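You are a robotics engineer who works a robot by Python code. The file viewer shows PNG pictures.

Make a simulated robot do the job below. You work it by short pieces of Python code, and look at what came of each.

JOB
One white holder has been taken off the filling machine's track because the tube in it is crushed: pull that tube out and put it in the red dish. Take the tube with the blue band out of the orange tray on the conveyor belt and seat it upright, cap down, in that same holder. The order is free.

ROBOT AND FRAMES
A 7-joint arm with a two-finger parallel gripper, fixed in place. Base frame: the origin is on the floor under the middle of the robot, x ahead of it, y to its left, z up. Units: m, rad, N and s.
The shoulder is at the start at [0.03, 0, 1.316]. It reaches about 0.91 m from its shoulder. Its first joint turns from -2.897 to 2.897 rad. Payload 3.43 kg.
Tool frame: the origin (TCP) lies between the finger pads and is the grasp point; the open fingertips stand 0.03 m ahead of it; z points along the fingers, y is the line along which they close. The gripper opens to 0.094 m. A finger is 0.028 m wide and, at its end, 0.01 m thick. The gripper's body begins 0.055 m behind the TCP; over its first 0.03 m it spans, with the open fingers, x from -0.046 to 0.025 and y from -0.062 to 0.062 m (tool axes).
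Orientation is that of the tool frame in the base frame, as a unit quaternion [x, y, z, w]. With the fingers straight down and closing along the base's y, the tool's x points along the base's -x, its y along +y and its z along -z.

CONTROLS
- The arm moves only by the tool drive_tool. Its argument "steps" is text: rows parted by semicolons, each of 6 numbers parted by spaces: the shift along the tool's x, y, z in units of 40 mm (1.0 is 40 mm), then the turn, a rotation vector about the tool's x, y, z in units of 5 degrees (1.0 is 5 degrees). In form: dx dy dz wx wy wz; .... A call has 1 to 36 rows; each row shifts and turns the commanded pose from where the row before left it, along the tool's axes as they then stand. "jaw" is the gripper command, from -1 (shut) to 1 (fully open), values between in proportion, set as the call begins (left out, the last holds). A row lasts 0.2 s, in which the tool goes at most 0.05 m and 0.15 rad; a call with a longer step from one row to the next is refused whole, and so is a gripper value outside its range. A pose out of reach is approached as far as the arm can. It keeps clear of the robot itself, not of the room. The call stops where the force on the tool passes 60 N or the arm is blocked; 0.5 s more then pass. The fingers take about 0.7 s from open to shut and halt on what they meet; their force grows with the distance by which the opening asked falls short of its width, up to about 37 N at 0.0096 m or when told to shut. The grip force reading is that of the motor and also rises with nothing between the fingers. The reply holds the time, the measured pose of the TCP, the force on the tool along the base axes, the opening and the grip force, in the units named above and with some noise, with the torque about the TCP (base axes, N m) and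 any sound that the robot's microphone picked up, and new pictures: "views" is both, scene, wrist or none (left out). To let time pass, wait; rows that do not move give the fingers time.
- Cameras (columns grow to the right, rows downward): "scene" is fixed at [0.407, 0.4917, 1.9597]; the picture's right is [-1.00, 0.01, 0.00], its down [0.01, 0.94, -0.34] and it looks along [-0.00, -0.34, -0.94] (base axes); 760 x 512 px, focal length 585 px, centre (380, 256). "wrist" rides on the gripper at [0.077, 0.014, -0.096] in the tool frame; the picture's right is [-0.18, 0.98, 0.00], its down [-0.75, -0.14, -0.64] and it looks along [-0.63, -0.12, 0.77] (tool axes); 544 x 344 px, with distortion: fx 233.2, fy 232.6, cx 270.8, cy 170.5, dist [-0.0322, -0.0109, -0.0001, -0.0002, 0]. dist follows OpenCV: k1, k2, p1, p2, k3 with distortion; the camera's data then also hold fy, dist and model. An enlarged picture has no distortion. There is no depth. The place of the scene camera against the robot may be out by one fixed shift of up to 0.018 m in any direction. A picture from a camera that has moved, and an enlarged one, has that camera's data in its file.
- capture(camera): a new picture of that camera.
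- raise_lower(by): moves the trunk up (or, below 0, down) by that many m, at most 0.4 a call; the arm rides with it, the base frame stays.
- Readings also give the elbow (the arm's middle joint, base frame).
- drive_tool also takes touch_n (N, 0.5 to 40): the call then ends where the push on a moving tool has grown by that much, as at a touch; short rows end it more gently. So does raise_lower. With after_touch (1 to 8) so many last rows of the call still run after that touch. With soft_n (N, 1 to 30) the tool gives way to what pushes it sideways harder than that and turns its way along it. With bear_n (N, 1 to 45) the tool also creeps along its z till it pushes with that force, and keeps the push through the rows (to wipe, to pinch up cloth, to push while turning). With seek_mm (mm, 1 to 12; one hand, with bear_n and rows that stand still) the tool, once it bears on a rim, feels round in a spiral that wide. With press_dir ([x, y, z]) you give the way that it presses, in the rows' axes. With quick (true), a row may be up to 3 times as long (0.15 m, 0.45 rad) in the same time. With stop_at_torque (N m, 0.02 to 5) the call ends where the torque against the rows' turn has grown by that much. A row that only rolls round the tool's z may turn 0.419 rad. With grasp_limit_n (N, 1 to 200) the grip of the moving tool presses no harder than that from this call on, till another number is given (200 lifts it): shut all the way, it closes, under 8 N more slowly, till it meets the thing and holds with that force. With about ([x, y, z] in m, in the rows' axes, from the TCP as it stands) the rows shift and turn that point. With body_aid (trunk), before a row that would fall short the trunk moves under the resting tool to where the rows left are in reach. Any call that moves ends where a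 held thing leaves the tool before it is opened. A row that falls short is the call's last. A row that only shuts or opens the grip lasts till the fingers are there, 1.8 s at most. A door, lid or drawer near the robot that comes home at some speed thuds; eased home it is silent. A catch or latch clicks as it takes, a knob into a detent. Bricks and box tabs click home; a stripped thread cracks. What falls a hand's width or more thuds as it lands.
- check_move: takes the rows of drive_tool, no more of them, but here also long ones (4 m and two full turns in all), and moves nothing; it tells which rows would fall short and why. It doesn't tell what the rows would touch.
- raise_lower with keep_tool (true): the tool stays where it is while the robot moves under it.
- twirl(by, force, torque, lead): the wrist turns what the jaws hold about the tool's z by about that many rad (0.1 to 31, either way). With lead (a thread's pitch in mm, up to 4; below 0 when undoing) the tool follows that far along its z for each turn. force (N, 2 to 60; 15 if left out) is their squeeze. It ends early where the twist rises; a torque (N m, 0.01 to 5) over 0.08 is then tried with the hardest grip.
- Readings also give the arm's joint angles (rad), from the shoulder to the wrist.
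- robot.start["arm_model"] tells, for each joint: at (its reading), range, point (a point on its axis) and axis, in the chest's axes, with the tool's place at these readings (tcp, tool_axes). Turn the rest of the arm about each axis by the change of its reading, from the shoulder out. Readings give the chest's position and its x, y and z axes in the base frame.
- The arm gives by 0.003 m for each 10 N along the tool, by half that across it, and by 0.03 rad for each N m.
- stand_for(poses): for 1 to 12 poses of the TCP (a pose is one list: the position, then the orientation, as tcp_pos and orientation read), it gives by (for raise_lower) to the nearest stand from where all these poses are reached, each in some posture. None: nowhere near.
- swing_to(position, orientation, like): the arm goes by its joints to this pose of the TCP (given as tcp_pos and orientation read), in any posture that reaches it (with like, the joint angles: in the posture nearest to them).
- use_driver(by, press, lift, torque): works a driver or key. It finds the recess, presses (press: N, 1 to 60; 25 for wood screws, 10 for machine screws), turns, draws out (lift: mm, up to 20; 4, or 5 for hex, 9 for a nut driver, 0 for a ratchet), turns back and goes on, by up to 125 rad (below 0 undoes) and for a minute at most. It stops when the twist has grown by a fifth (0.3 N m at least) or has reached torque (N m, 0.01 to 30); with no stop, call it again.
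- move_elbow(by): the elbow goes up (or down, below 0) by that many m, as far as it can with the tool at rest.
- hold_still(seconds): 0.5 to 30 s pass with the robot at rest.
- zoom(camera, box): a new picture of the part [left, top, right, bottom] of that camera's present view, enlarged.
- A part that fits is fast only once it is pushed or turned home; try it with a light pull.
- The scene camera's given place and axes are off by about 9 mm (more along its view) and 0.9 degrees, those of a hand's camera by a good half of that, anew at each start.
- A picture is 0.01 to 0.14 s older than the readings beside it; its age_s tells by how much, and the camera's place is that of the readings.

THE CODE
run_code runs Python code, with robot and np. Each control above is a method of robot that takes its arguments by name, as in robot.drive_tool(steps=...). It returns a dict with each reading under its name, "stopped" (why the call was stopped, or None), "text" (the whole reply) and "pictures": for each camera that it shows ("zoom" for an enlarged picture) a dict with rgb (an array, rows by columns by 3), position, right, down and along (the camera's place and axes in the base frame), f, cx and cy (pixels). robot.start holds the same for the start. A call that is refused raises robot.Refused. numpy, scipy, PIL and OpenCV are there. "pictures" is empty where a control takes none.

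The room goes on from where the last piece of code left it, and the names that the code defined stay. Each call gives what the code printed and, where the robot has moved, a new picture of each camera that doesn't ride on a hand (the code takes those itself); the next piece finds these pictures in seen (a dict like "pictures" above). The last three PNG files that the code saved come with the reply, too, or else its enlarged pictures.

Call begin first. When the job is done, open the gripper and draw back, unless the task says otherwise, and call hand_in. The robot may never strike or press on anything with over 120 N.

Request:
begin()

```text
The code runs in /workdir/runs/start0.
t: 0.0
tcp_pos: [0.2422, 0.4054, 1.287]
orientation: [0.0, 1.0, 0.0, 0.001]
contact_force: [0.8, 0.5, -0.4]
moment: [0.0, 0.04, -0.02]
width: 0.0939
grip_force: 0.1
joint angles: [-1.038, 0.337, 0.063, 1.82, -0.024, 0.986, 1.112]
elbow: [0.1085, 0.138, 1.6459]
trunk travel left (down, up): [-0.325, 0.265]
chest position: [-0.0003, -0.0005, 1.3143]
chest axes: [[1.0, 0.0, -0.0001], [0.0, 1.0, -0.0002], [0.0001, 0.0002, 1.0]]
at 0 s; pictures: scene
```

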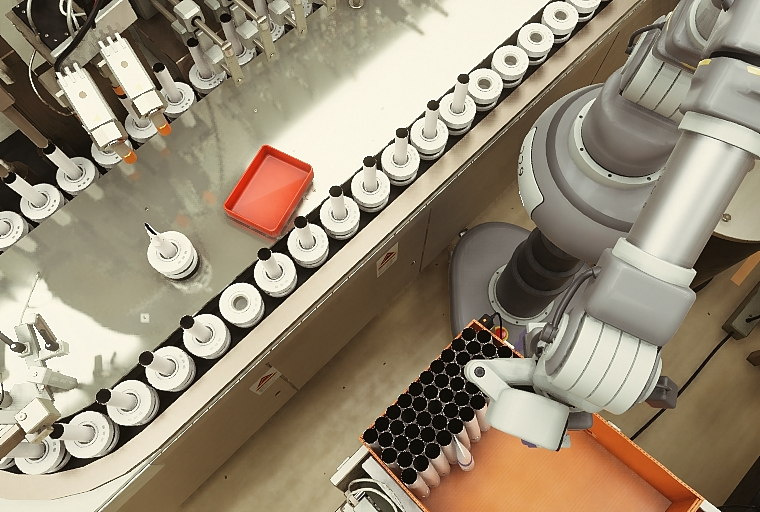

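```python
from PIL import Image
import json
print({k:v for k,v in robot.start.items() if k not in('pictures','text')})
for k,p in robot.start['pictures'].items():
    print(k,{a:b for a,b in p.items() if a!='rgb'})
def save(p,name,scale=1):
    im=Image.fromarray(np.asarray(p['rgb']).astype(np.uint8))
    if scale!=1: im=im.resize((int(im.width*scale),int(im.height*scale)),Image.LANCZOS)
    im.save(name)
r=robot.capture(camera='wrist')
w0=r['pictures']['wrist']
print({a:b for a,b in w0.items() if a!='rgb'})
save(w0,'w0.png',2)
z=robot.zoom(camera='scene',box=[120,200,240,300])
z1=z['pictures']['zoom']; save(z1,'z1.png')
print({a:b for a,b in z1.items() if a!='rgb'}, z1['rgb'].shape)
z=robot.zoom(camera='scene',box=[350,310,560,512])
z2=z['pictures']['zoom']; save(z2,'z2.png')
```

```text
{'stopped': None, 't': 0.0, 'tcp_pos': [0.2422, 0.4054, 1.287], 'orientation': [0.0, 1.0, 0.0, 0.001], 'contact_force': [0.8, 0.5, -0.4], 'moment': [0.0, 0.04, -0.02], 'width': 0.0939, 'grip_force': 0.1, 'joint angles': [-1.038, 0.337, 0.063, 1.82, -0.024, 0.986, 1.112], 'elbow': [0.1085, 0.138, 1.6459], 'trunk travel left (down, up)': [-0.325, 0.265], 'chest position': [-0.0003, -0.0005, 1.3143], 'chest axes': [[1.0, 0.0, -0.0001], [0.0, 1.0, -0.0002], [0.0001, 0.0002, 1.0]], 'arm_model': {'at': [-1.03917, 0.33755, 0.06248, 1.81951, -0.02478, 0.98541, 1.11177], 'range': [[-2.86234, 2.86234], [-1.46608, 2.05949], [-2.56563, 2.56563], [0.03491, 2.56563], [-2.86234, 2.86234], [-2.00713, 2.00713], [-3.00197, 3.00197]], 'point': [[0.0299, -0.0002, -0.1654], [0.0298, -0.0002, 0.0002], [0.0482, 0.0309, 0.1033], [0.1068, 0.1353, 0.3313], [0.1565, 0.2338, 0.3032], [0.2409, 0.4045, 0.177], [0.2409, 0.4045, 0.107]], 'axis': [[0.0001, 0.0002, -1.0], [-0.862, 0.507, 0.0], [0.1677, 0.2852, 0.9437],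 [-0.8901, 0.4552, 0.0206], [0.3694, 0.7473, -0.5524], [-0.8965, 0.4431, 0.0], [0.0001, 0.0001, -1.0]], 'slides': [False, False, False, False, False, False, False], 'tcp': [0.2409, 0.4045, -0.028], 'tool_axes': [[-1.0, 0.0, -0.0001], [0.0, 1.0, 0.0001], [0.0001, 0.0001, -1.0]]}}
scene {'position': array([0.407 , 0.4917, 1.9597]), 'right': array([-0.9999,  0.0102,  0.    ]), 'down': array([ 0.0096,  0.9399, -0.3413]), 'along': array([-0.0035, -0.3413, -0.9399]), 'f': 584.9, 'cx': 380.0, 'cy': 256.0, 'age_s': 0.107}
wrist {'position': array([0.1647, 0.4196, 1.3816]), 'right': array([1.834e-01, 9.830e-01, 3.000e-04]), 'down': array([ 0.7543, -0.141 ,  0.6412]), 'along': array([ 0.6304, -0.1175, -0.7674]), 'f': 233.2, 'cx': 270.8, 'cy': 170.5, 'fy': 232.6, 'dist': array([-0.0322, -0.0109, -0.0001, -0.0002,  0.    ]), 'model': 'radial', 'age_s': 0.09}
{'position': array([0.1647, 0.4196, 1.3816]), 'right': array([1.834e-01, 9.830e-01, 3.000e-04]), 'down': array([ 0.7543, -0.141 ,  0.6412]), 'along': array([ 0.6304, -0.1175, -0.7674]), 'f': 233.2, 'cx': 270.8, 'cy': 170.5, 'fy': 232.6, 'dist': array([-0.0322, -0.0109, -0.0001, -0.0002,  0.    ]), 'model': 'radial', 'age_s': 0.09}
{'position': array([0.407 , 0.4917, 1.9597]), 'right': array([-0.9999,  0.0102,  0.    ]), 'down': array([ 0.0096,  0.9399, -0.3413]), 'along': array([-0.0035, -0.3413, -0.9399]), 'f': 2994.7, 'cx': 1404.0, 'cy': 286.7, 'age_s': 0.107} (512, 760, 3)
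at 0 s; pictures: w0.png, z1.png, z2.png
```

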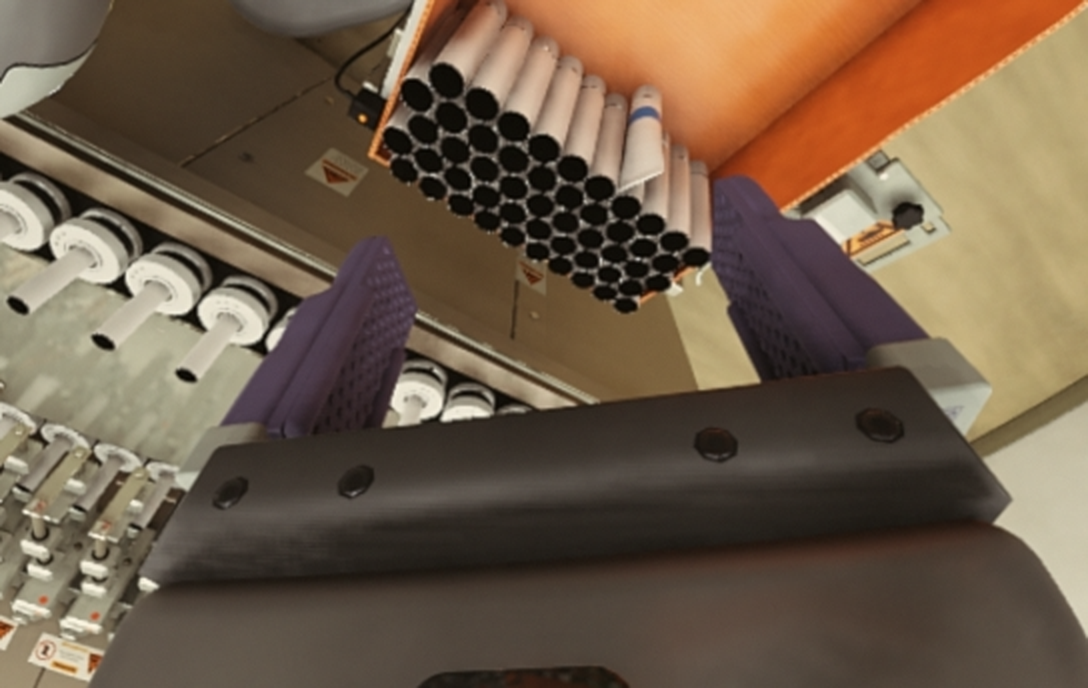

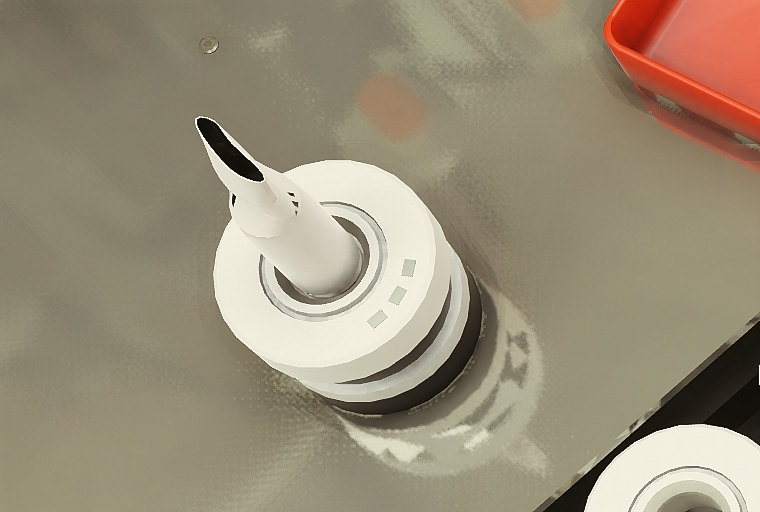

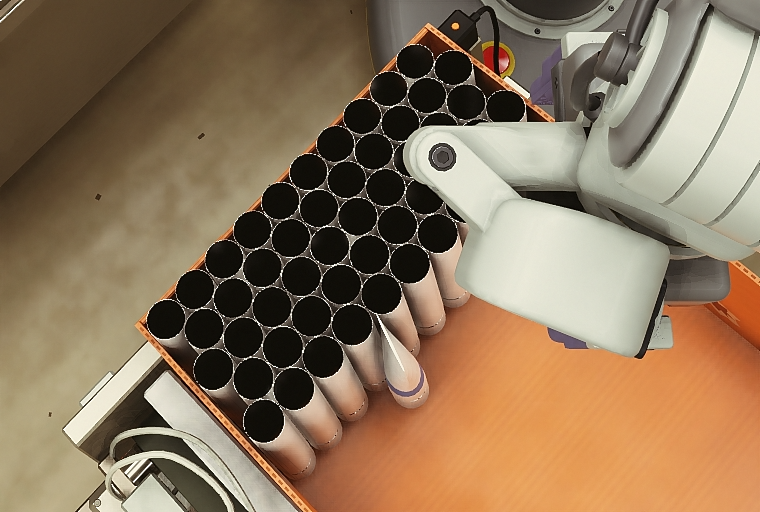

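```python
import cv2
from scipy.spatial.transform import Rotation as Rot
def ray(p,u,v):
    if 'dist' in p and p.get('dist') is not None and np.any(np.asarray(p['dist'])!=0):
        K=np.array([[p['f'],0,p['cx']],[0,p.get('fy',p['f']),p['cy']],[0,0,1]])
        xy=cv2.undistortPoints(np.array([[[u,v]]],float),K,np.asarray(p['dist'],float))[0,0]
    else:
        xy=np.array([(u-p['cx'])/p['f'],(v-p['cy'])/p.get('fy',p['f'])])
    d=np.asarray(p['right'])*xy[0]+np.asarray(p['down'])*xy[1]+np.asarray(p['along'])
    return np.asarray(p['position'],float),d/np.linalg.norm(d)
def atz(p,u,v,z):
    o,d=ray(p,u,v); return o+d*(z-o[2])/d[2]
def tri(obs):
    A=np.zeros((3,3));b=np.zeros(3);R=[]
    for p,u,v in obs:
        o,d=ray(p,u,v);M=np.eye(3)-np.outer(d,d);A+=M;b+=M@o;R.append((o,M))
    X=np.linalg.solve(A,b)
    return X,[float(np.linalg.norm(M@(X-o))) for o,M in R]
def proj(p,X):
    d=np.asarray(X,float)-np.asarray(p['position'])
    x=d@np.asarray(p['right'])/(d@np.asarray(p['along']));y=d@np.asarray(p['down'])/(d@np.asarray(p['along']))
    if 'dist' in p and p.get('dist') is not None:
        k1,k2,p1,p2,k3=p['dist'];r2=x*x+y*y;s=1+k1*r2+k2*r2*r2+k3*r2**3
        x,y=x*s+2*p1*x*y+p2*(r2+2*x*x),y*s+p1*(r2+2*y*y)+2*p2*x*y
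    return np.array([p['cx']+p['f']*x,p['cy']+p.get('fy',p['f'])*y])
def zoom(cam,box,name):
    z=robot.zoom(camera=cam,box=[int(b) for b in box])['pictures']['zoom']; save(z,name); return z
s0=robot.start['pictures']['scene']
z3=zoom('scene',[420,405,510,490],'z3.png')
z4=zoom('wrist',[280,20,380,110],'z4.png')
z5=zoom('scene',[190,130,360,330],'z5.png')
print({a:b for a,b in z4.items() if a!='rgb'},z4['rgb'].shape)
print(tri([(z2,405,392),(w0,323,50)]))
print(tri([(z2,165,318),(w0,313,152)]))
print(tri([(z2,414,60),(w0,201,85)]))
print(tri([(z2,263,420),(w0,347,129)]))
```

```text
{'position': array([0.1647, 0.4196, 1.3816]), 'right': array([1.834e-01, 9.830e-01, 3.000e-04]), 'down': array([ 0.7543, -0.141 ,  0.6412]), 'along': array([ 0.6304, -0.1175, -0.7674]), 'f': 855.6, 'cx': 49.0, 'cy': 568.6, 'age_s': 0.09} (346, 544, 3)
(array([0.27031154, 0.48769274, 0.96067456]), [0.0002469340937234551, 0.0002469340937232598])
(array([0.42086329, 0.44738752, 1.03508425]), [0.002702218939733683, 0.002702218939733616])
(array([0.26469154, 0.29371361, 1.03966888]), [0.0027757218747417305, 0.002775721874741824])
(array([0.36552495, 0.5024535 , 1.06284144]), [0.0004755297406435336, 0.0004755297406433826])
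at 0 s; pictures: z3.png, z4.png, z5.png
```

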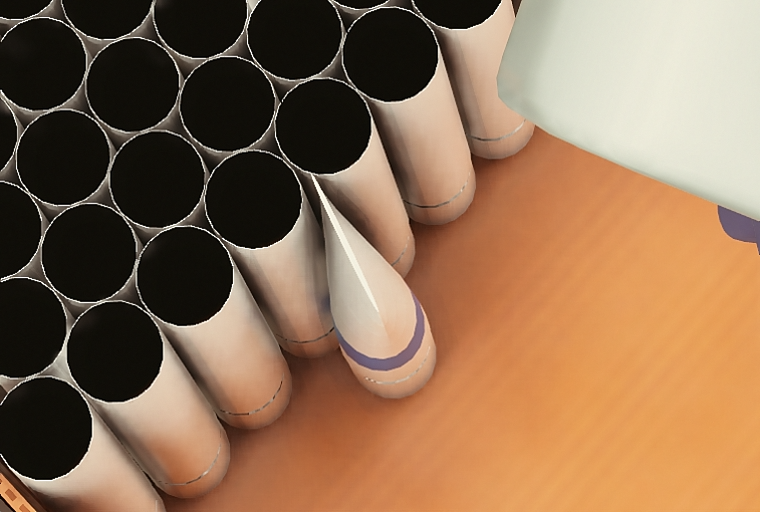

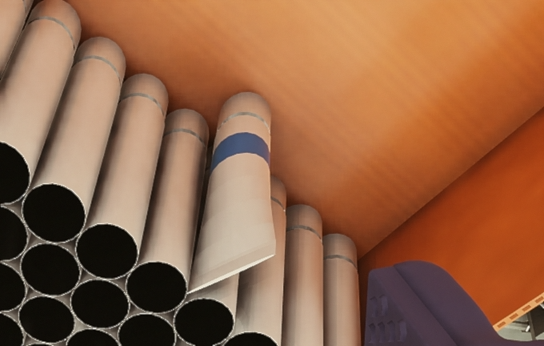

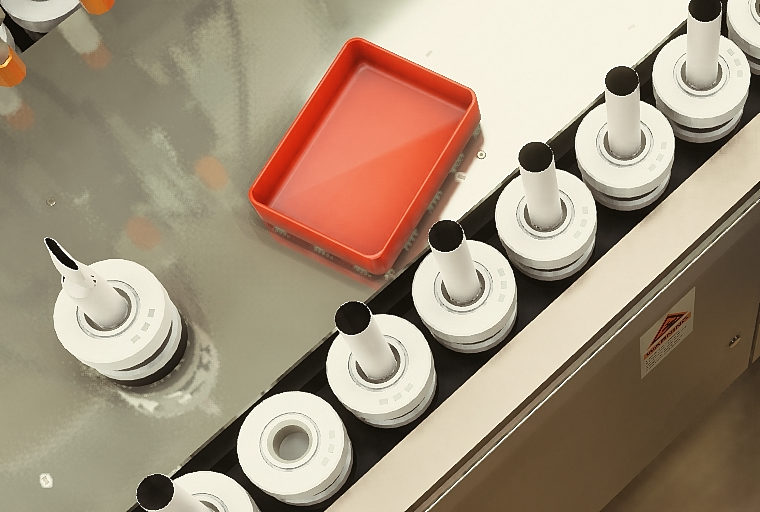

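```python
state={'r':robot.start}
def upd(r):
    state['r']=r; return r
def pose():
    r=state['r']; return np.array(r['tcp_pos'],float),Rot.from_quat(r['orientation'])
def Rdown(yaw_deg,tilt_deg=0):
    # yaw about base z of the default fingers-down pose; tilt about tool y
    return Rot.from_euler('z',yaw_deg,degrees=True)*Rot.from_quat([0,1,0,0])*Rot.from_euler('y',tilt_deg,degrees=True)
def rows_to(p1,R1,p0=None,R0=None,step=0.03,astep=0.1,n=None):
    if p0 is None: p0,R0=pose()
    p1=np.asarray(p1,float)
    rv=(R0.inv()*R1).as_rotvec()
    if n is None: n=max(1,int(np.ceil(np.linalg.norm(p1-p0)/step)),int(np.ceil(np.linalg.norm(rv)/astep)))
    rows=[]
    for i in range(n):
        Ri=R0*Rot.from_rotvec(rv*i/n)
        d=Ri.inv().apply((p1-p0)/n)/0.04
        w=np.degrees(rv/n)/5
        rows.append(list(d)+list(w))
    return rows
def fmt(rows): return '; '.join(' '.join('%.5f'%x for x in r) for r in rows)
def brief(r):
    print({k:r.get(k) for k in ['stopped','t','tcp_pos','orientation','contact_force','moment','width','grip_force']}, {k:v for k,v in r.items() if 'sound' in k})
def goto(p1,R1=None,step=0.03,astep=0.1,still=0,quiet=False,**kw):
    if R1 is None: R1=pose()[1]
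    rows=rows_to(p1,R1,step=step,astep=astep)+[[0]*6]*still
    while rows:
        r=upd(robot.drive_tool(steps=fmt(rows[:36]),**kw)); rows=rows[36:]
        if r['stopped']: break
    if not quiet: brief(r)
    return r
def check(p1,R1):
    r=robot.check_move(steps=fmt(rows_to(p1,R1,step=0.05,astep=0.15))); print(r['text']); return r
views={}
def snap(name,scale=2):
    r=robot.capture(camera='wrist'); p=r['pictures']['wrist']
    if 'tcp_pos' in r: upd(r)
    p=dict(p); p['tcp']=pose(); views[name]=p; save(p,name+'.png',scale); return p
r=robot.capture(camera='wrist'); print(r.keys()); print(r['text'])
check([0.26,0.50,1.24],Rdown(0))
check([0.26,0.50,1.24],Rdown(-60))
check([0.26,0.50,1.24],Rdown(120))
check([0.76,0.14,1.24],Rdown(0))
```

```text
dict_keys(['stopped', 'text', 'taken', 'pictures'])
taken
every row is in reach
every row is in reach
every row is in reach
would fall short: row 11, 12 (row 11: the arm is stretched; short by 0.018 m and 0.0 rad; no clear posture reaches the last pose from here; it does with the tool turned by [0.0, -0.524, 0.0] rad about the base axes; with body_aid the robot looks for a place from which the rows are in reach)
at 0 s; pictures: scene
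```

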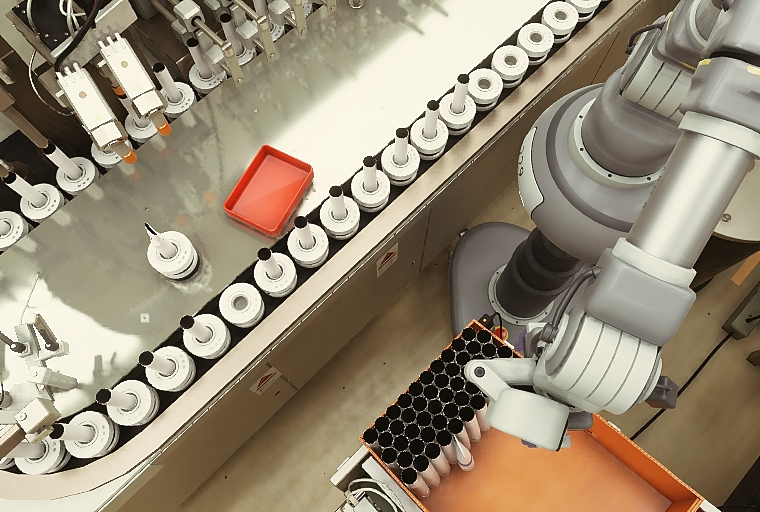

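```python
def snap(name,scale=2):
    p=dict(robot.capture(camera='wrist')['pictures']['wrist'])
    p['tcp']=pose(); views[name]=p; save(p,name+'.png',scale); return p
w0=dict(w0); w0['tcp']=pose(); views['w0']=w0
goto([0.45,0.28,1.287],Rdown(0),still=2)
snap('w1')
goto([0.56,0.15,1.287],Rdown(0),still=2)
snap('w2')
print(state['r']['text'])
```

```text
{'stopped': None, 't': 2.6, 'tcp_pos': [0.4492, 0.2799, 1.287], 'orientation': [0.0, 1.0, 0.0, 0.0], 'contact_force': [0.2, 0.5, -0.4], 'moment': [-0.01, -0.01, 0.02], 'width': 0.0939, 'grip_force': 0.1} {}
{'stopped': None, 't': 4.3, 'tcp_pos': [0.5594, 0.1492, 1.2877], 'orientation': [0.0, 1.0, 0.001, -0.001], 'contact_force': [0.8, 0.5, 0.4], 'moment': [0.01, 0.0, 0.0], 'width': 0.0939, 'grip_force': 0.0} {}
t: 4.3
tcp_pos: [0.5594, 0.1492, 1.2877]
orientation: [0.0, 1.0, 0.001, -0.001]
contact_force: [0.8, 0.5, 0.4]
mean force: [0.73, -0.85, 0.45]
moment: [0.01, 0.0, 0.0]
width: 0.0939
grip_force: 0.0
joint angles: [-0.326, 0.578, -0.077, 1.431, 0.049, 1.136, 0.241]
elbow: [0.2491, 0.0702, 1.6022]
joints allow a turn about the tool's z of: [3.316, -3.84]
trunk travel left (down, up): [-0.325, 0.265]
chest position: [-0.0003, -0.0007, 1.3143]
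chest axes: [[1.0, 0.0, -0.0002], [0.0, 1.0, 0.0], [0.0002, 0.0, 1.0]]
at 4 s; pictures: scene, w1.png, w2.png
```

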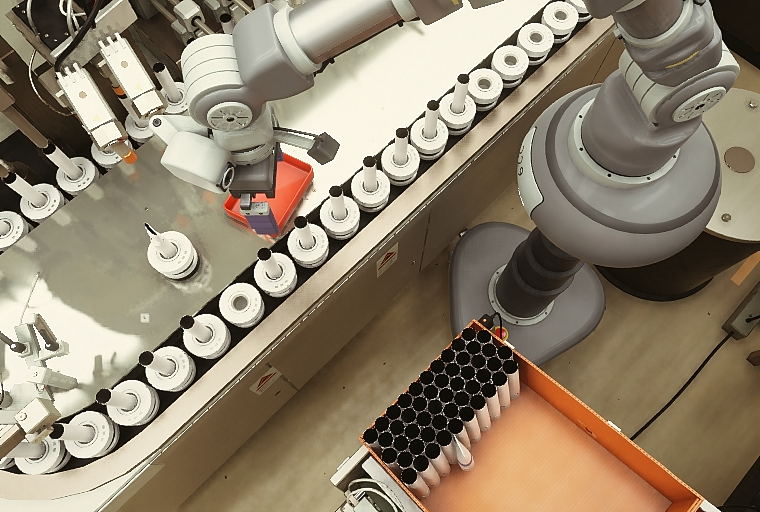

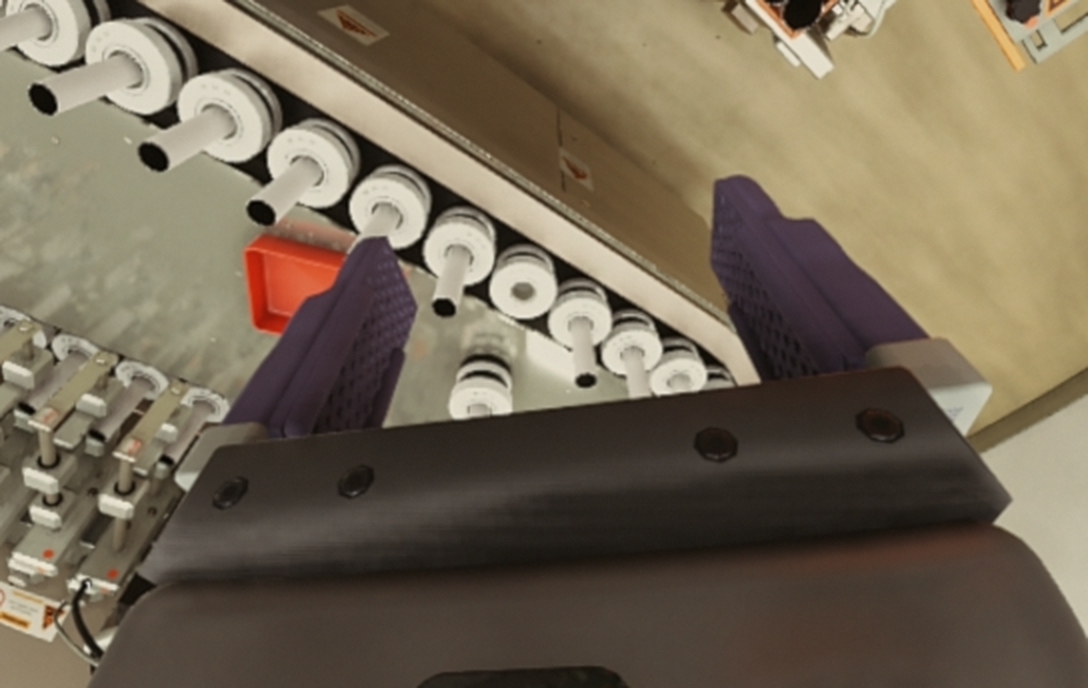

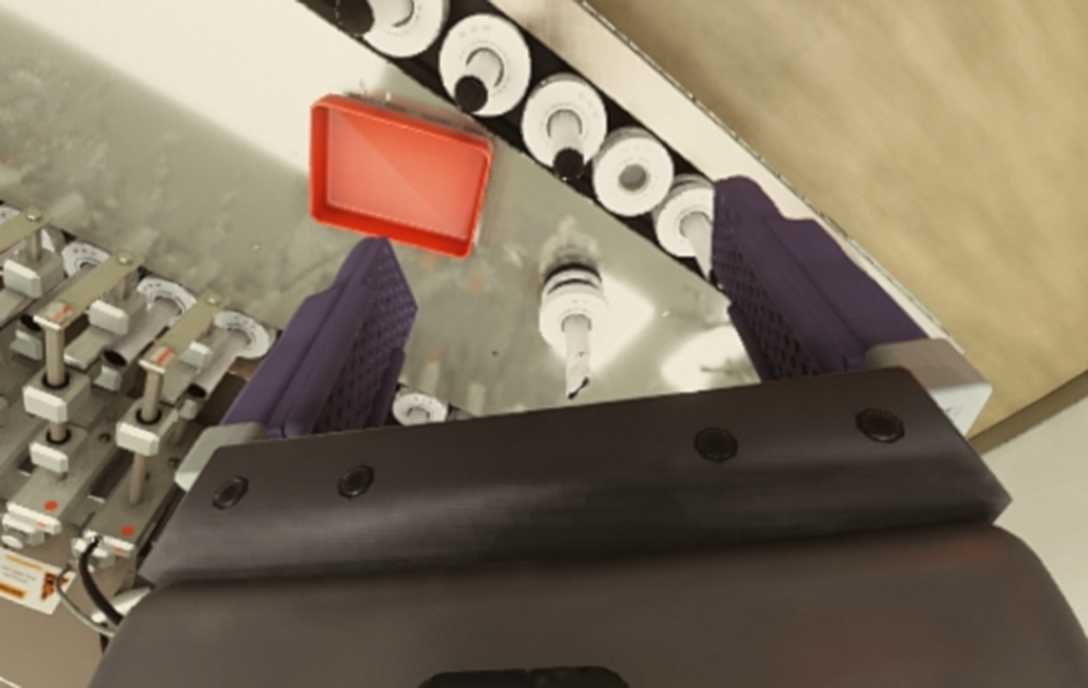

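```python
w1=views['w1'];w2=views['w2']
za=zoom('wrist',[250,115,330,205],'za.png')
print('empty holder top',tri([(w1,523/2,289/2),(w2,633/2,177/2)]), tri([(s0,241,303.5),(w2,633/2,177/2)]))
print('tube top',tri([(w1,443/2,307/2),(w2,568/2,163/2)]), tri([(s0,264,254),(w2,568/2,163/2)]))
print('holder top',tri([(z1,325,262),(w2,574/2,320/2)]))
print('crushed top',tri([(z1,229,149),(w2,578/2,388/2)]))
print('dish',tri([(z5,355,38),(w2,312/2,219/2)]),tri([(z5,250,193),(w2,469/2,258/2)]),tri([(z5,378,260),(w2,492/2,142/2)]),tri([(z5,478,93),(w2,314/2,98/2)]))
zb=zoom('scene',[140,20,350,250],'zb.png')
```

```text
empty holder top (array([0.65893579, 0.21993184, 0.93908468]), [0.0011159433974114153, 0.001115943397411274]) (array([0.64838682, 0.21718471, 0.96691938]), [0.0003896060188818094, 0.00038960601888175404])
tube top (array([0.60024544, 0.16136582, 1.0390349 ]), [0.0009505136945743104, 0.0009505136945744346]) (array([0.59207071, 0.16198348, 1.06610296]), [0.0003522806982894819, 0.0003522806982896228])
holder top (array([0.76073293, 0.14234045, 1.02222798]), [0.0041349694626907785, 0.0041349694626908184])
crushed top (array([0.75949631, 0.14037762, 1.11476524]), [0.004023353986464157, 0.004023353986464006])
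dish (array([ 0.60786629, -0.05136685,  1.0371567 ]), [0.006204508188757844, 0.006204508188757797]) (array([0.6696595 , 0.0642259 , 1.03519339]), [0.004941752753923239, 0.004941752753923203]) (array([0.58168132, 0.10909874, 1.03074338]), [0.002975549549572292, 0.0029755495495724284]) (array([0.4985543 , 0.09448812, 1.235398  ]), [0.002519673650899489, 0.00251967365089931])
at 4 s; pictures: za.png, zb.png
```

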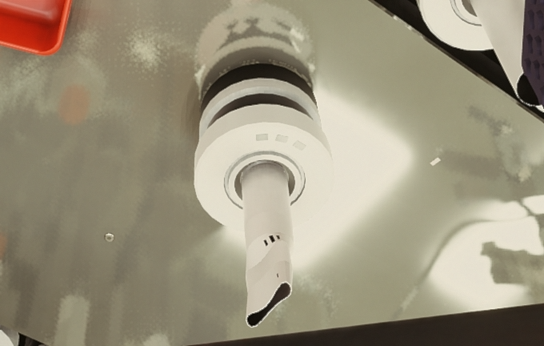

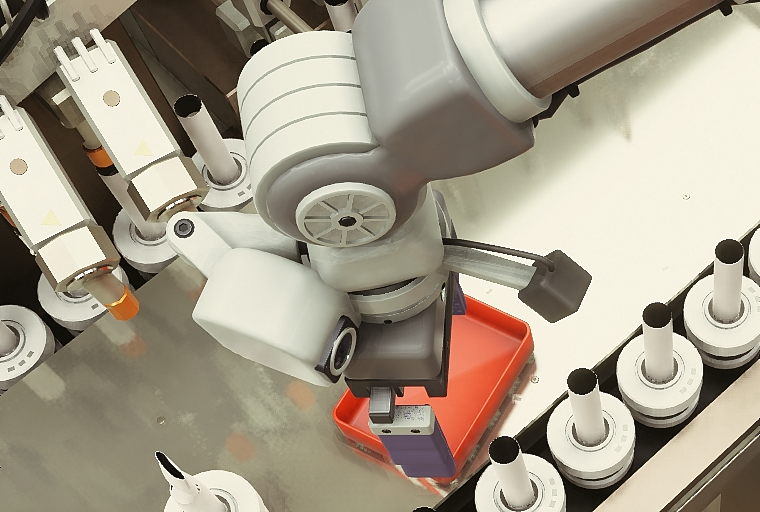

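```python
def blob(p,guess,rmin=5,thr=70):
    g=np.asarray(p['rgb']).astype(float).max(axis=2)
    m=(g<thr).astype(np.uint8)
    m=cv2.morphologyEx(m,cv2.MORPH_OPEN,np.ones((3,3),np.uint8))
    cs,_=cv2.findContours(m,cv2.RETR_EXTERNAL,cv2.CHAIN_APPROX_NONE)
    best=None
    for c in cs:
        if len(c)<20: continue
        A=cv2.contourArea(c)
        if A<np.pi*rmin**2: continue
        (x,y),(a,b),an=cv2.fitEllipse(c)
        if abs(A/(np.pi*a*b/4)-1)>0.04 or min(a,b)/max(a,b)<0.5: continue
        # residual
        q=(c[:,0,:]-[x,y])@np.array([[np.cos(np.radians(an)),-np.sin(np.radians(an))],[np.sin(np.radians(an)),np.cos(np.radians(an))]])
        e=np.std(np.hypot(q[:,0]/(a/2),q[:,1]/(b/2)))
        if e>0.04: continue
        d=np.hypot(x-guess[0],y-guess[1])
        if best is None or d<best[0]: best=(d,x,y,a,b,e)
    return best
Tpx=[(463,78),(433,105),(402,132),(369,161),(335,191),(300,222),(264,254),(187,322),(146,358),(104,396)]
T0=[atz(s0,u,v,1.055) for u,v in Tpx]
obsW=[];obsS=[]
def strip(p): return {k:v for k,v in p.items() if k!='rgb'}
def collect(tag):
    p=dict(robot.capture(camera='wrist')['pictures']['wrist']); n=0
    for i,X in enumerate(T0):
        if (X-p['position'])@p['along']<0.05: continue
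        u,v=proj(p,X)
        if not(30<u<514 and 25<v<200): continue
        z=robot.zoom(camera='wrist',box=[int(u-45),max(0,int(v-29)),int(u+45),max(0,int(v-29))+58] if 45<u<499 else [int(u-28),max(0,int(v-29)),int(u+28),max(0,int(v-29))+58])['pictures']['zoom']
        g=proj(z,X); b=blob(z,g,rmin=18,thr=60)
        D=np.linalg.norm(X-p['position'])
        if b and b[0]/z['f']*D<0.028 and 0.017<max(b[3],b[4])/z['f']*D<0.036:
            obsW.append((tag,i,strip(z),b[1],b[2],pose(),max(b[3],b[4]))); n+=1
    print(tag,n,[o[1] for o in obsW if o[0]==tag])
collect('a')
for tag,P,yaw,tilt in [('b',[0.50,0.17,1.24],-50,0),('c',[0.52,0.16,1.26],-110,0),('d',[0.58,0.20,1.25],-150,0),('e',[0.55,0.24,1.25],-70,-15),('f',[0.50,0.20,1.25],0,-15),('g',[0.52,0.16,1.25],60,0)]:
    r=robot.check_move(steps=fmt(rows_to(P,Rdown(yaw,tilt),step=0.05,astep=0.15)))
    if 'every row' not in r['text']: print(tag,r['text']); continue
    goto(P,Rdown(yaw,tilt),astep=0.13,still=3); collect(tag)
snap('w3',1)
```

```text
a 0 []
{'stopped': None, 't': 6.4, 'tcp_pos': [0.5024, 0.1721, 1.2395], 'orientation': [0.422, 0.906, 0.0, 0.0], 'contact_force': [-0.9, -0.9, 1.2], 'moment': [0.03, 0.03, 0.01], 'width': 0.0939, 'grip_force': 0.1} {}
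b 3 [4, 5, 6]
{'stopped': None, 't': 8.9, 'tcp_pos': [0.5178, 0.1585, 1.2597], 'orientation': [0.819, 0.574, 0.0, -0.001], 'contact_force': [0.1, -0.6, -0.7], 'moment': [0.03, 0.03, 0.02], 'width': 0.0939, 'grip_force': 0.1} {}
c 1 [4]
{'stopped': None, 't': 10.8, 'tcp_pos': [0.5816, 0.2005, 1.2498], 'orientation': [0.966, 0.26, -0.001, 0.003], 'contact_force': [0.4, 0.3, -0.6], 'moment': [0.01, 0.01, -0.02], 'width': 0.0939, 'grip_force': 0.0} {}
d 0 []
{'stopped': None, 't': 13.7, 'tcp_pos': [0.5505, 0.2399, 1.2506], 'orientation': [0.568, 0.813, -0.075, 0.108], 'contact_force': [0.7, 0.0, -0.2], 'moment': [0.02, 0.03, 0.01], 'width': 0.0939, 'grip_force': 0.2} {}
e 3 [4, 5, 6]
{'stopped': None, 't': 16.5, 'tcp_pos': [0.4981, 0.2, 1.2488], 'orientation': [0.001, 0.991, 0.003, 0.132], 'contact_force': [0.7, -0.1, 0.6], 'moment': [0.02, -0.01, 0.02], 'width': 0.0939, 'grip_force': 0.0} {}
f 3 [5, 6, 7]
{'stopped': None, 't': 19.0, 'tcp_pos': [0.5205, 0.16, 1.2496], 'orientation': [-0.499, 0.867, -0.002, -0.003], 'contact_force': [0.3, -0.3, 0.3], 'moment': [0.01, -0.02, -0.02], 'width': 0.0939, 'grip_force': 0.1} {}
g 3 [5, 6, 7]
at 19 s; pictures: scene, w3.png
```

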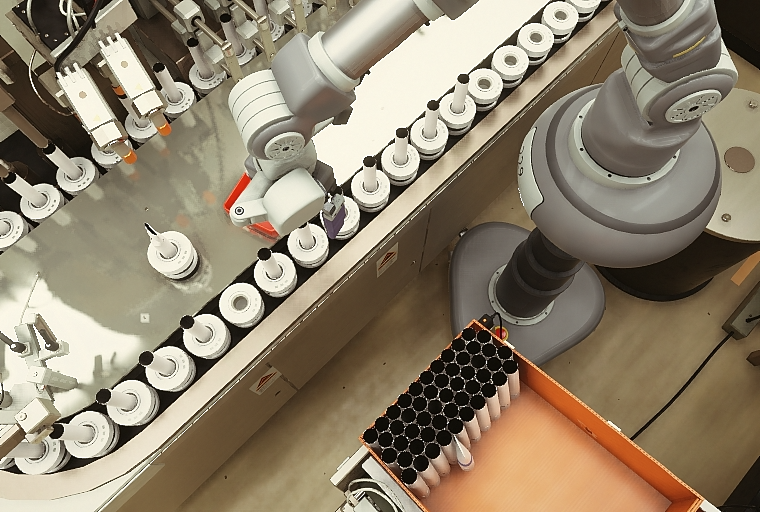

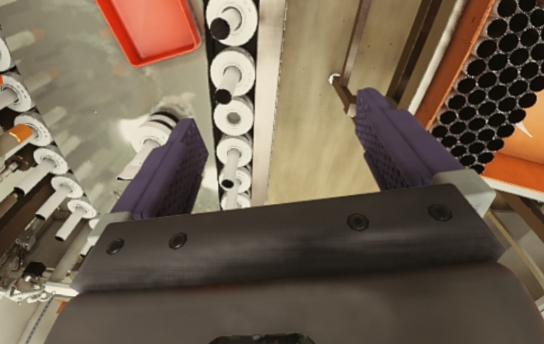

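```python
from scipy.optimize import least_squares
obsS=[]
for i,(u,v) in enumerate(Tpx):
    z=robot.zoom(camera='scene',box=[u-60,v-42,u+60,v+42] if v>42 else None)['pictures']['zoom']
    g=proj(z,atz(s0,u,v,1.05)); b=blob(z,g,rmin=15,thr=60)
    print(i,None if b is None else np.round(b,2),z['f'])
    if b and b[0]<15: obsS.append((i,strip(z),b[1],b[2],max(b[3],b[4])))
def corrW(p,x):
    # x: 3 rot (camera axes), 3 shift (camera axes)
    M=np.array([p['right'],p['down'],p['along']],float).T
    U,_,Vt=np.linalg.svd(M);M=U@Vt
    M2=M@Rot.from_rotvec(x[:3]).as_matrix()
    q=dict(p);q['right'],q['down'],q['along']=M2[:,0],M2[:,1],M2[:,2]
    q['position']=np.asarray(p['position'],float)+M@x[3:6]
    return q
def solve(verbose=True):
    ids=sorted(set(o[1] for o in obsW)|set(o[0] for o in obsS))
    def res(x):
        xw,xs=x[:6],x[6:12]; zt=x[12]; P={i:x[13+3*k:16+3*k] for k,i in enumerate(ids)}
        r=[]
        for tag,i,z,u,v,ps,dia in obsW:
            q=corrW(z,xw); r+=list((proj(q,P[i])-[u,v])/z['f']/0.0025)
        for i,z,u,v,dia in obsS:
            q=corrW(z,xs); r+=list((proj(q,P[i])-[u,v])/z['f']/0.0004)
        r+=list(xw[:3]/0.006)+list(xw[3:]/0.0035)+list(xs[:3]/0.01)+list(xs[3:]/0.01)
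        r+=[(P[i][2]-zt)/0.0007 for i in ids if i<100]
        return np.array(r)
    x0=np.concatenate([np.zeros(12),[1.05]]+[T0[i] for i in ids])
    s=least_squares(res,x0,x_scale=0.01)
    x=s.x; C=np.linalg.inv(s.jac.T@s.jac); sd=np.sqrt(np.diag(C))
    if verbose:
        print('wrist',np.round(x[:6],4),np.round(sd[:6],4));print('scene',np.round(x[6:12],4),np.round(sd[6:12],4));print('ztop',x[12],sd[12])
        for k,i in enumerate(ids): print(i,np.round(x[13+3*k:16+3*k],4),np.round(sd[13+3*k:16+3*k],4))
        print(np.round(s.fun[:2*len(obsW)+2*len(obsS)],1))
    return x[:6],x[6:12],{i:x[13+3*k:16+3*k] for k,i in enumerate(ids)}
xw,xs,PT=solve()
for tag,i,z,u,v,ps,dia in obsW: 
    q=corrW(z,xw); print(tag,i,round(dia/z['f']*((PT[i]-q['position'])@q['along']),4),end='; ')
for i,z,u,v,dia in obsS: 
    q=corrW(z,xs); print('s',i,round(dia/z['f']*((PT[i]-q['position'])@q['along']),4),end='; ')
```

```text
0 [6.9900e+00 3.8411e+02 2.6155e+02 5.8940e+01 7.1830e+01 2.0000e-02] 3565.1
1 [5.0200e+00 3.8324e+02 2.5976e+02 6.0670e+01 7.2450e+01 2.0000e-02] 3565.1
2 [2.5045e+02 5.7219e+02 9.5150e+01 6.1660e+01 7.2730e+01 2.0000e-02] 3565.1
3 [6.3800e+00 3.8353e+02 2.6112e+02 6.4930e+01 7.8530e+01 2.0000e-02] 3565.1
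4 None 3565.1
5 [2.9269e+02 1.6269e+02 4.5184e+02 7.6770e+01 8.5400e+01 2.0000e-02] 3565.1
6 [2.4100e+00 3.8226e+02 2.5681e+02 7.6740e+01 8.4770e+01 2.0000e-02] 3565.1
7 None 3565.1
8 None 3565.1
9 None 3565.1
wrist [-0.0056 -0.003  -0.0001 -0.003   0.0065  0.0036] [0.005  0.005  0.005  0.0016 0.0019 0.002 ]
scene [-0.0021 -0.0063 -0.0004 -0.0061  0.0021 -0.0013] [0.0072 0.0071 0.0099 0.0072 0.0071 0.0099]
ztop 1.0401576313020067 0.002824302385776048
0 [ 0.2563 -0.1894  1.0402] [0.0049 0.0063 0.0029]
1 [ 0.315  -0.1314  1.0402] [0.0041 0.0052 0.0029]
3 [ 0.433  -0.0157  1.0402] [0.0026 0.0031 0.0029]
4 [0.4931 0.0421 1.0401] [0.001  0.0013 0.0029]
5 [0.5512 0.0996 1.0401] [0.0006 0.001  0.0029]
6 [0.6096 0.157  1.0402] [0.0009 0.0008 0.0028]
7 [0.7268 0.2721 1.0402] [0.0025 0.0014 0.0029]
[ 0.3  0.2 -0.1  0.2 -0.2  0.6 -0.1  0.3 -0.1 -0.3 -0.3 -0.7 -0.1 -1.
 -0.2  0.8 -0.1  0.7  0.1  0.2  0.3 -0.2  0.3 -0.3  0.  -0.2 -0.  -0.
 -0.  -0.  -0.  -0.  -0.   0. ]
b 4 0.0234; b 5 0.0229; b 6 0.0246; c 4 0.023; e 4 0.0235; e 5 0.0228; e 6 0.0234; f 5 0.0255; f 6 0.0229; f 7 0.0235; g 5 0.0275; g 6 0.024; g 7 0.0229; s 0 0.0221; s 1 0.0219; s 3 0.0229; s 6 0.0233;
at 19 s; pictures: 087_zoom.png, 088_zoom.png, 089_zoom.png
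```

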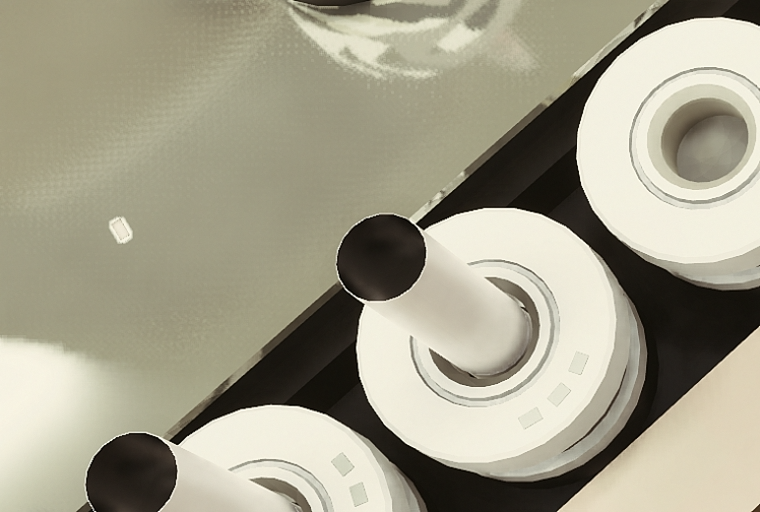

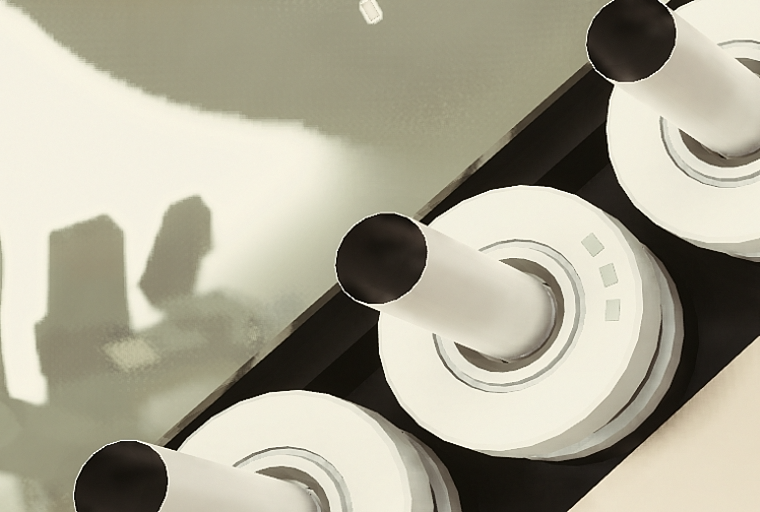

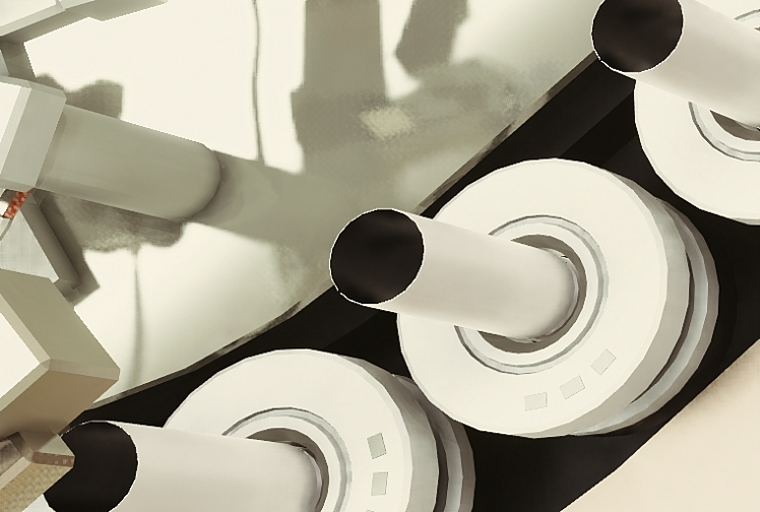

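```python
def W(p): return corrW(p,xw)
def S(p): return corrW(p,xs)
Z={}
def zat(cam,X,half,name):
    # zoom around a world point; half = half height in px of the full picture
    p=robot.capture(camera=cam)['pictures'][cam]
    q=W(p) if cam=='wrist' else S(p)
    u,v=proj(q,X); Wd,H=(544,344) if cam=='wrist' else (760,512)
    hw=half*Wd/H
    u=min(max(u,hw),Wd-hw); v=min(max(v,half),H-half)
    z=dict(robot.zoom(camera=cam,box=[int(round(u-hw)),int(round(v-half)),int(round(u+hw)),int(round(v+half))])['pictures']['zoom'])
    z['tcp']=pose(); z['cam']=cam; Z[name]=z; save(z,name+'.png',2 if cam=='wrist' else 1.4); return z
def C(name):
    z=Z[name]; return W(z) if z['cam']=='wrist' else S(z)
def px(name,u,v):
    s=2 if Z[name]['cam']=='wrist' else 1.4
    return (C(name),(u+0.5)/s-0.5,(v+0.5)/s-0.5)
print(tri([(S(z1),325,262),(W(za),264,180)]))
print(tri([(S(z1),229,149),(W(za),269,304)]))
H=np.array([0.775,0.14,1.03])
zat('scene',H,43,'h_s')
goto([0.66,0.22,1.20],Rdown(-35,-20),astep=0.13,still=3)
zat('wrist',H,60,'h_1')
goto([0.66,0.10,1.20],Rdown(20,-20),astep=0.13,still=3)
zat('wrist',H,60,'h_2')
```

```text
(array([0.78081872, 0.13972191, 1.01187254]), [0.00026167786643997086, 0.0002616778664399027])
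(array([0.77899635, 0.13684089, 1.10403362]), [0.000564278684993188, 0.0005642786849931762])
{'stopped': None, 't': 23.0, 'tcp_pos': [0.6589, 0.2205, 1.2027], 'orientation': [0.297, 0.939, -0.051, 0.165], 'contact_force': [-1.0, -0.2, 0.6], 'moment': [-0.02, 0.01, -0.01], 'width': 0.0939, 'grip_force': 0.1} {}
{'stopped': None, 't': 25.6, 'tcp_pos': [0.6608, 0.0997, 1.198], 'orientation': [-0.174, 0.969, 0.03, 0.171], 'contact_force': [0.1, 0.7, -0.2], 'moment': [0.0, -0.03, -0.02], 'width': 0.0939, 'grip_force': 0.1} {}
at 26 s; pictures: scene, h_s.png, h_1.png, h_2.png
```

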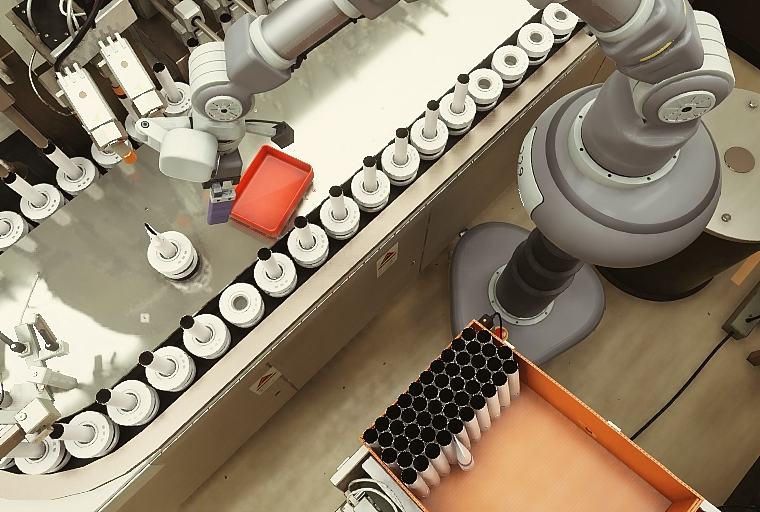

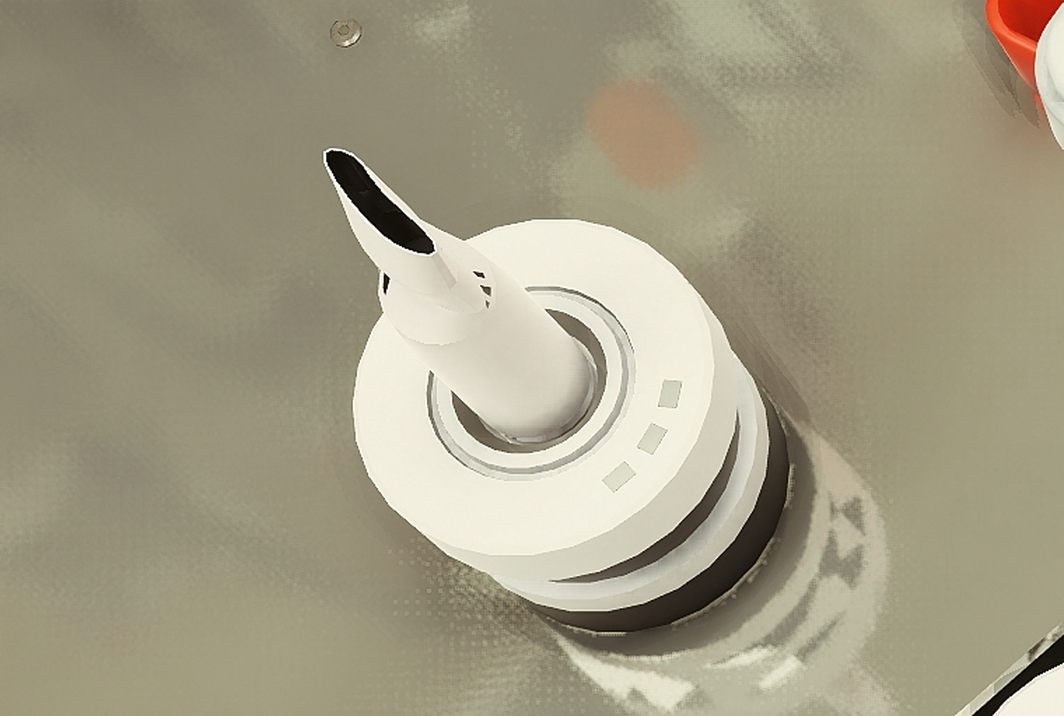

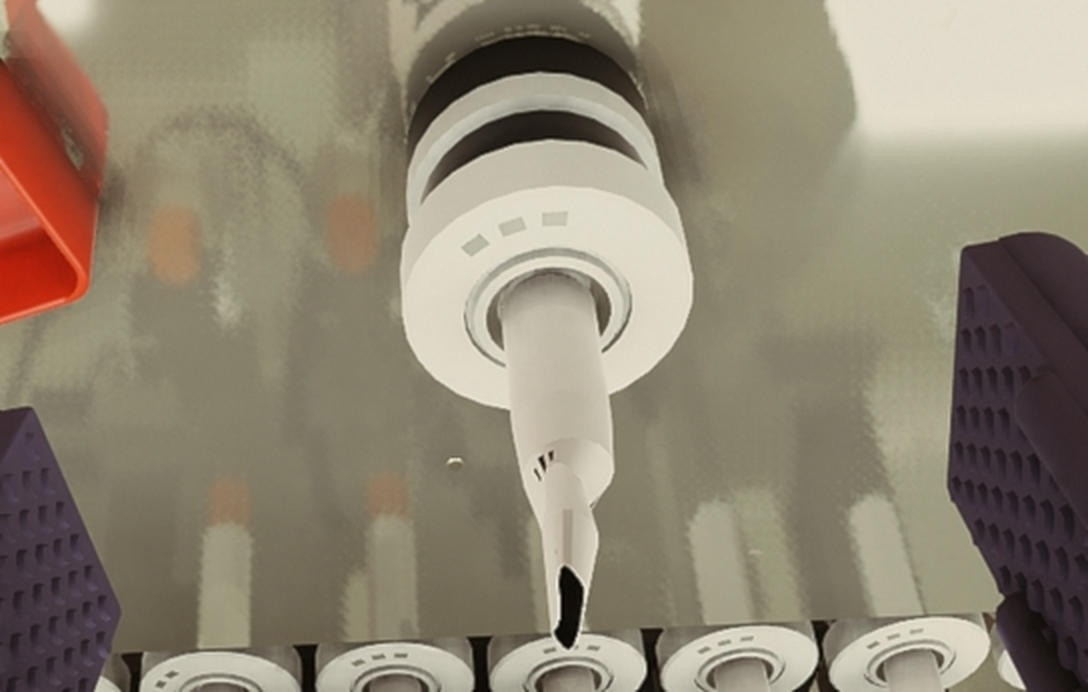

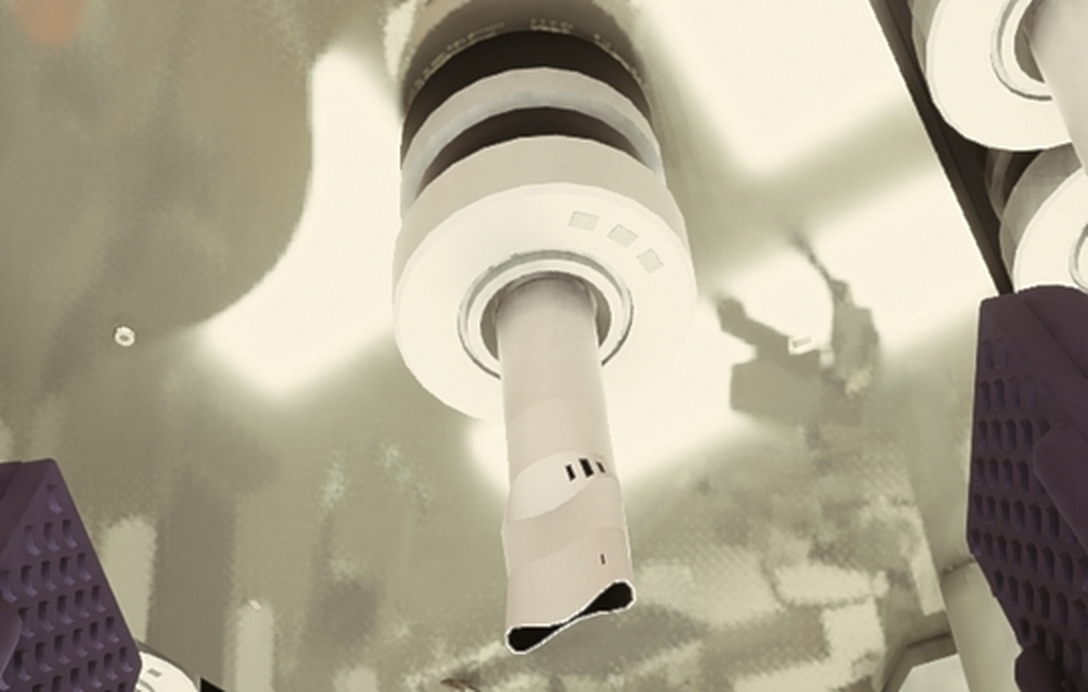

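```python
T0={i:X for i,X in enumerate(T0)} if isinstance(T0,list) else T0
def addobs(name,i,u,v):
    z=Z[name]; s=2 if z['cam']=='wrist' else 1.4
    u,v=(u+0.5)/s-0.5,(v+0.5)/s-0.5
    if z['cam']=='wrist': obsW.append((name,i,strip(z),u,v,z['tcp'],0))
    else: obsS.append((i,strip(z),u,v,0))
for i,a,b,c,d in [(100,(670,393),(475,243),(583,219),(262,137)),(101,(652,438),(511,226),(622,236),(281,139)),(102,(618,476),(554,218),(650,260),(299,146)),(103,(345,33),(454,462),(124,336),(109,237))]:
    addobs('h_s',i,*a);addobs('h_1',i,*b);addobs('h_2',i,*c); obsW.append(('za',i,strip(za),d[0],d[1],None,0))
    T0[i]=tri([px('h_s',*a),px('h_1',*b),px('h_2',*c)])[0]
for i,(u,v) in [(7,(381.5,257)),(8,(381,258)),(9,(377,256))]:
    z=robot.zoom(camera='scene',box=[Tpx[i][0]-60,Tpx[i][1]-42,Tpx[i][0]+60,Tpx[i][1]+42])['pictures']['zoom']; obsS.append((i,strip(z),u,v,0))
xw,xs,PT=solve()
print('near end',tri([px('h_s',431,252),px('h_1',566,567),px('h_2',632,590)]))
print('far end',tri([px('h_s',327,151),px('h_1',568,647),px('h_2',511,648)]))
def circfit(name,pts,z):
    P=np.array([atz(*px(name,u,v),z)[:2] for u,v in pts])
    A=np.c_[2*P,np.ones(len(P))]; s=np.linalg.lstsq(A,(P**2).sum(1),rcond=None)[0]
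    r=np.sqrt(s[2]+s[0]**2+s[1]**2); return s[:2],r,np.std(np.linalg.norm(P-s[:2],axis=1))
zt=np.mean([PT[i][2] for i in (100,101,102)])
print(zt)
print(circfit('h_s',[(353,405),(370,478),(440,545),(500,555),(600,525),(690,440),(713,365),(690,290),(600,226),(550,219)],zt))
print(circfit('h_1',[(402,300),(420,246),(480,198),(548,186),(620,200),(675,245),(692,295),(670,352),(440,375)],zt))
print(circfit('h_2',[(393,310),(420,240),(480,197),(555,183),(620,197),(670,232),(696,295),(410,365),(460,408)],zt))
save(seen['scene'],'s.png')
```

```text
wrist [-0.0017  0.0007 -0.005  -0.0035  0.0073  0.0058] [0.0037 0.0032 0.0036 0.0013 0.0018 0.0012]
scene [-0.0044 -0.0035 -0.0062 -0.0107 -0.001   0.0105] [0.0056 0.0058 0.0039 0.0053 0.0054 0.0054]
ztop 1.0413679547044234 0.0020287196664176394
0 [ 0.2617 -0.1861  1.0414] [0.0028 0.0037 0.0021]
1 [ 0.3195 -0.1285  1.0414] [0.0023 0.003  0.0021]
3 [ 0.4354 -0.0137  1.0414] [0.0015 0.0019 0.0021]
4 [0.494  0.0431 1.0413] [0.0007 0.001  0.0021]
5 [0.5515 0.1003 1.0413] [0.0005 0.0007 0.0021]
6 [0.6089 0.1575 1.0415] [0.0006 0.0005 0.0021]
7 [0.7239 0.2719 1.0414] [0.001  0.0007 0.002 ]
8 [0.7816 0.329  1.0414] [0.0014 0.001  0.0021]
9 [0.8389 0.3861 1.0414] [0.0018 0.0013 0.0021]
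100 [0.7482 0.1444 1.0164] [0.0007 0.0006 0.0018]
101 [0.7508 0.1541 1.0168] [0.0007 0.0006 0.0017]
102 [0.7568 0.1623 1.0166] [0.0007 0.0006 0.0017]
103 [0.853  0.035  0.9532] [0.0016 0.0011 0.0026]
[ 0.5  0.3  0.4  0.6  0.   0.8 -0.   0.2 -0.5 -0.3 -0.4 -0.6 -0.6 -0.9
 -0.1  0.5 -0.1  0.4 -0.1  0.2  0.4 -0.2  0.5 -0.4  0.  -0.2 -0.2 -0.
 -0.4  0.5  0.3 -0.5  0.2 -0.3 -0.3  0.2  0.8 -0.6  0.1 -0.2 -0.5  0.6
  0.7 -0.6 -0.4  0.4 -0.5  0.2  0.4 -0.2  0.   0.   0.   0.   0.   0.
 -0.3  0.   0.1  0.1 -0.  -0.4  0.2 -0.1 -0.   0.3  0.   0.1  0.   0.
  0.  -0. ]
near end (array([0.7631344 , 0.14930496, 1.10749754]), [0.0006152445404542226, 0.0006383139317512759, 0.00022572001198250795])
far end (array([0.78550429, 0.12930401, 1.10766815]), [0.00022818427967196802, 0.0003367678815943284, 0.0005497176668248048])
1.0165802391391603
(array([0.77697062, 0.14237842]), np.float64(0.036467437392444464), np.float64(0.0005873951992014724))
(array([0.77575624, 0.14253746]), np.float64(0.03642350995854046), np.float64(0.0010659934760418302))
(array([0.77490113, 0.14147836]), np.float64(0.03577270190685065), np.float64(0.00036514823216529435))
at 26 s; pictures: s.png
```

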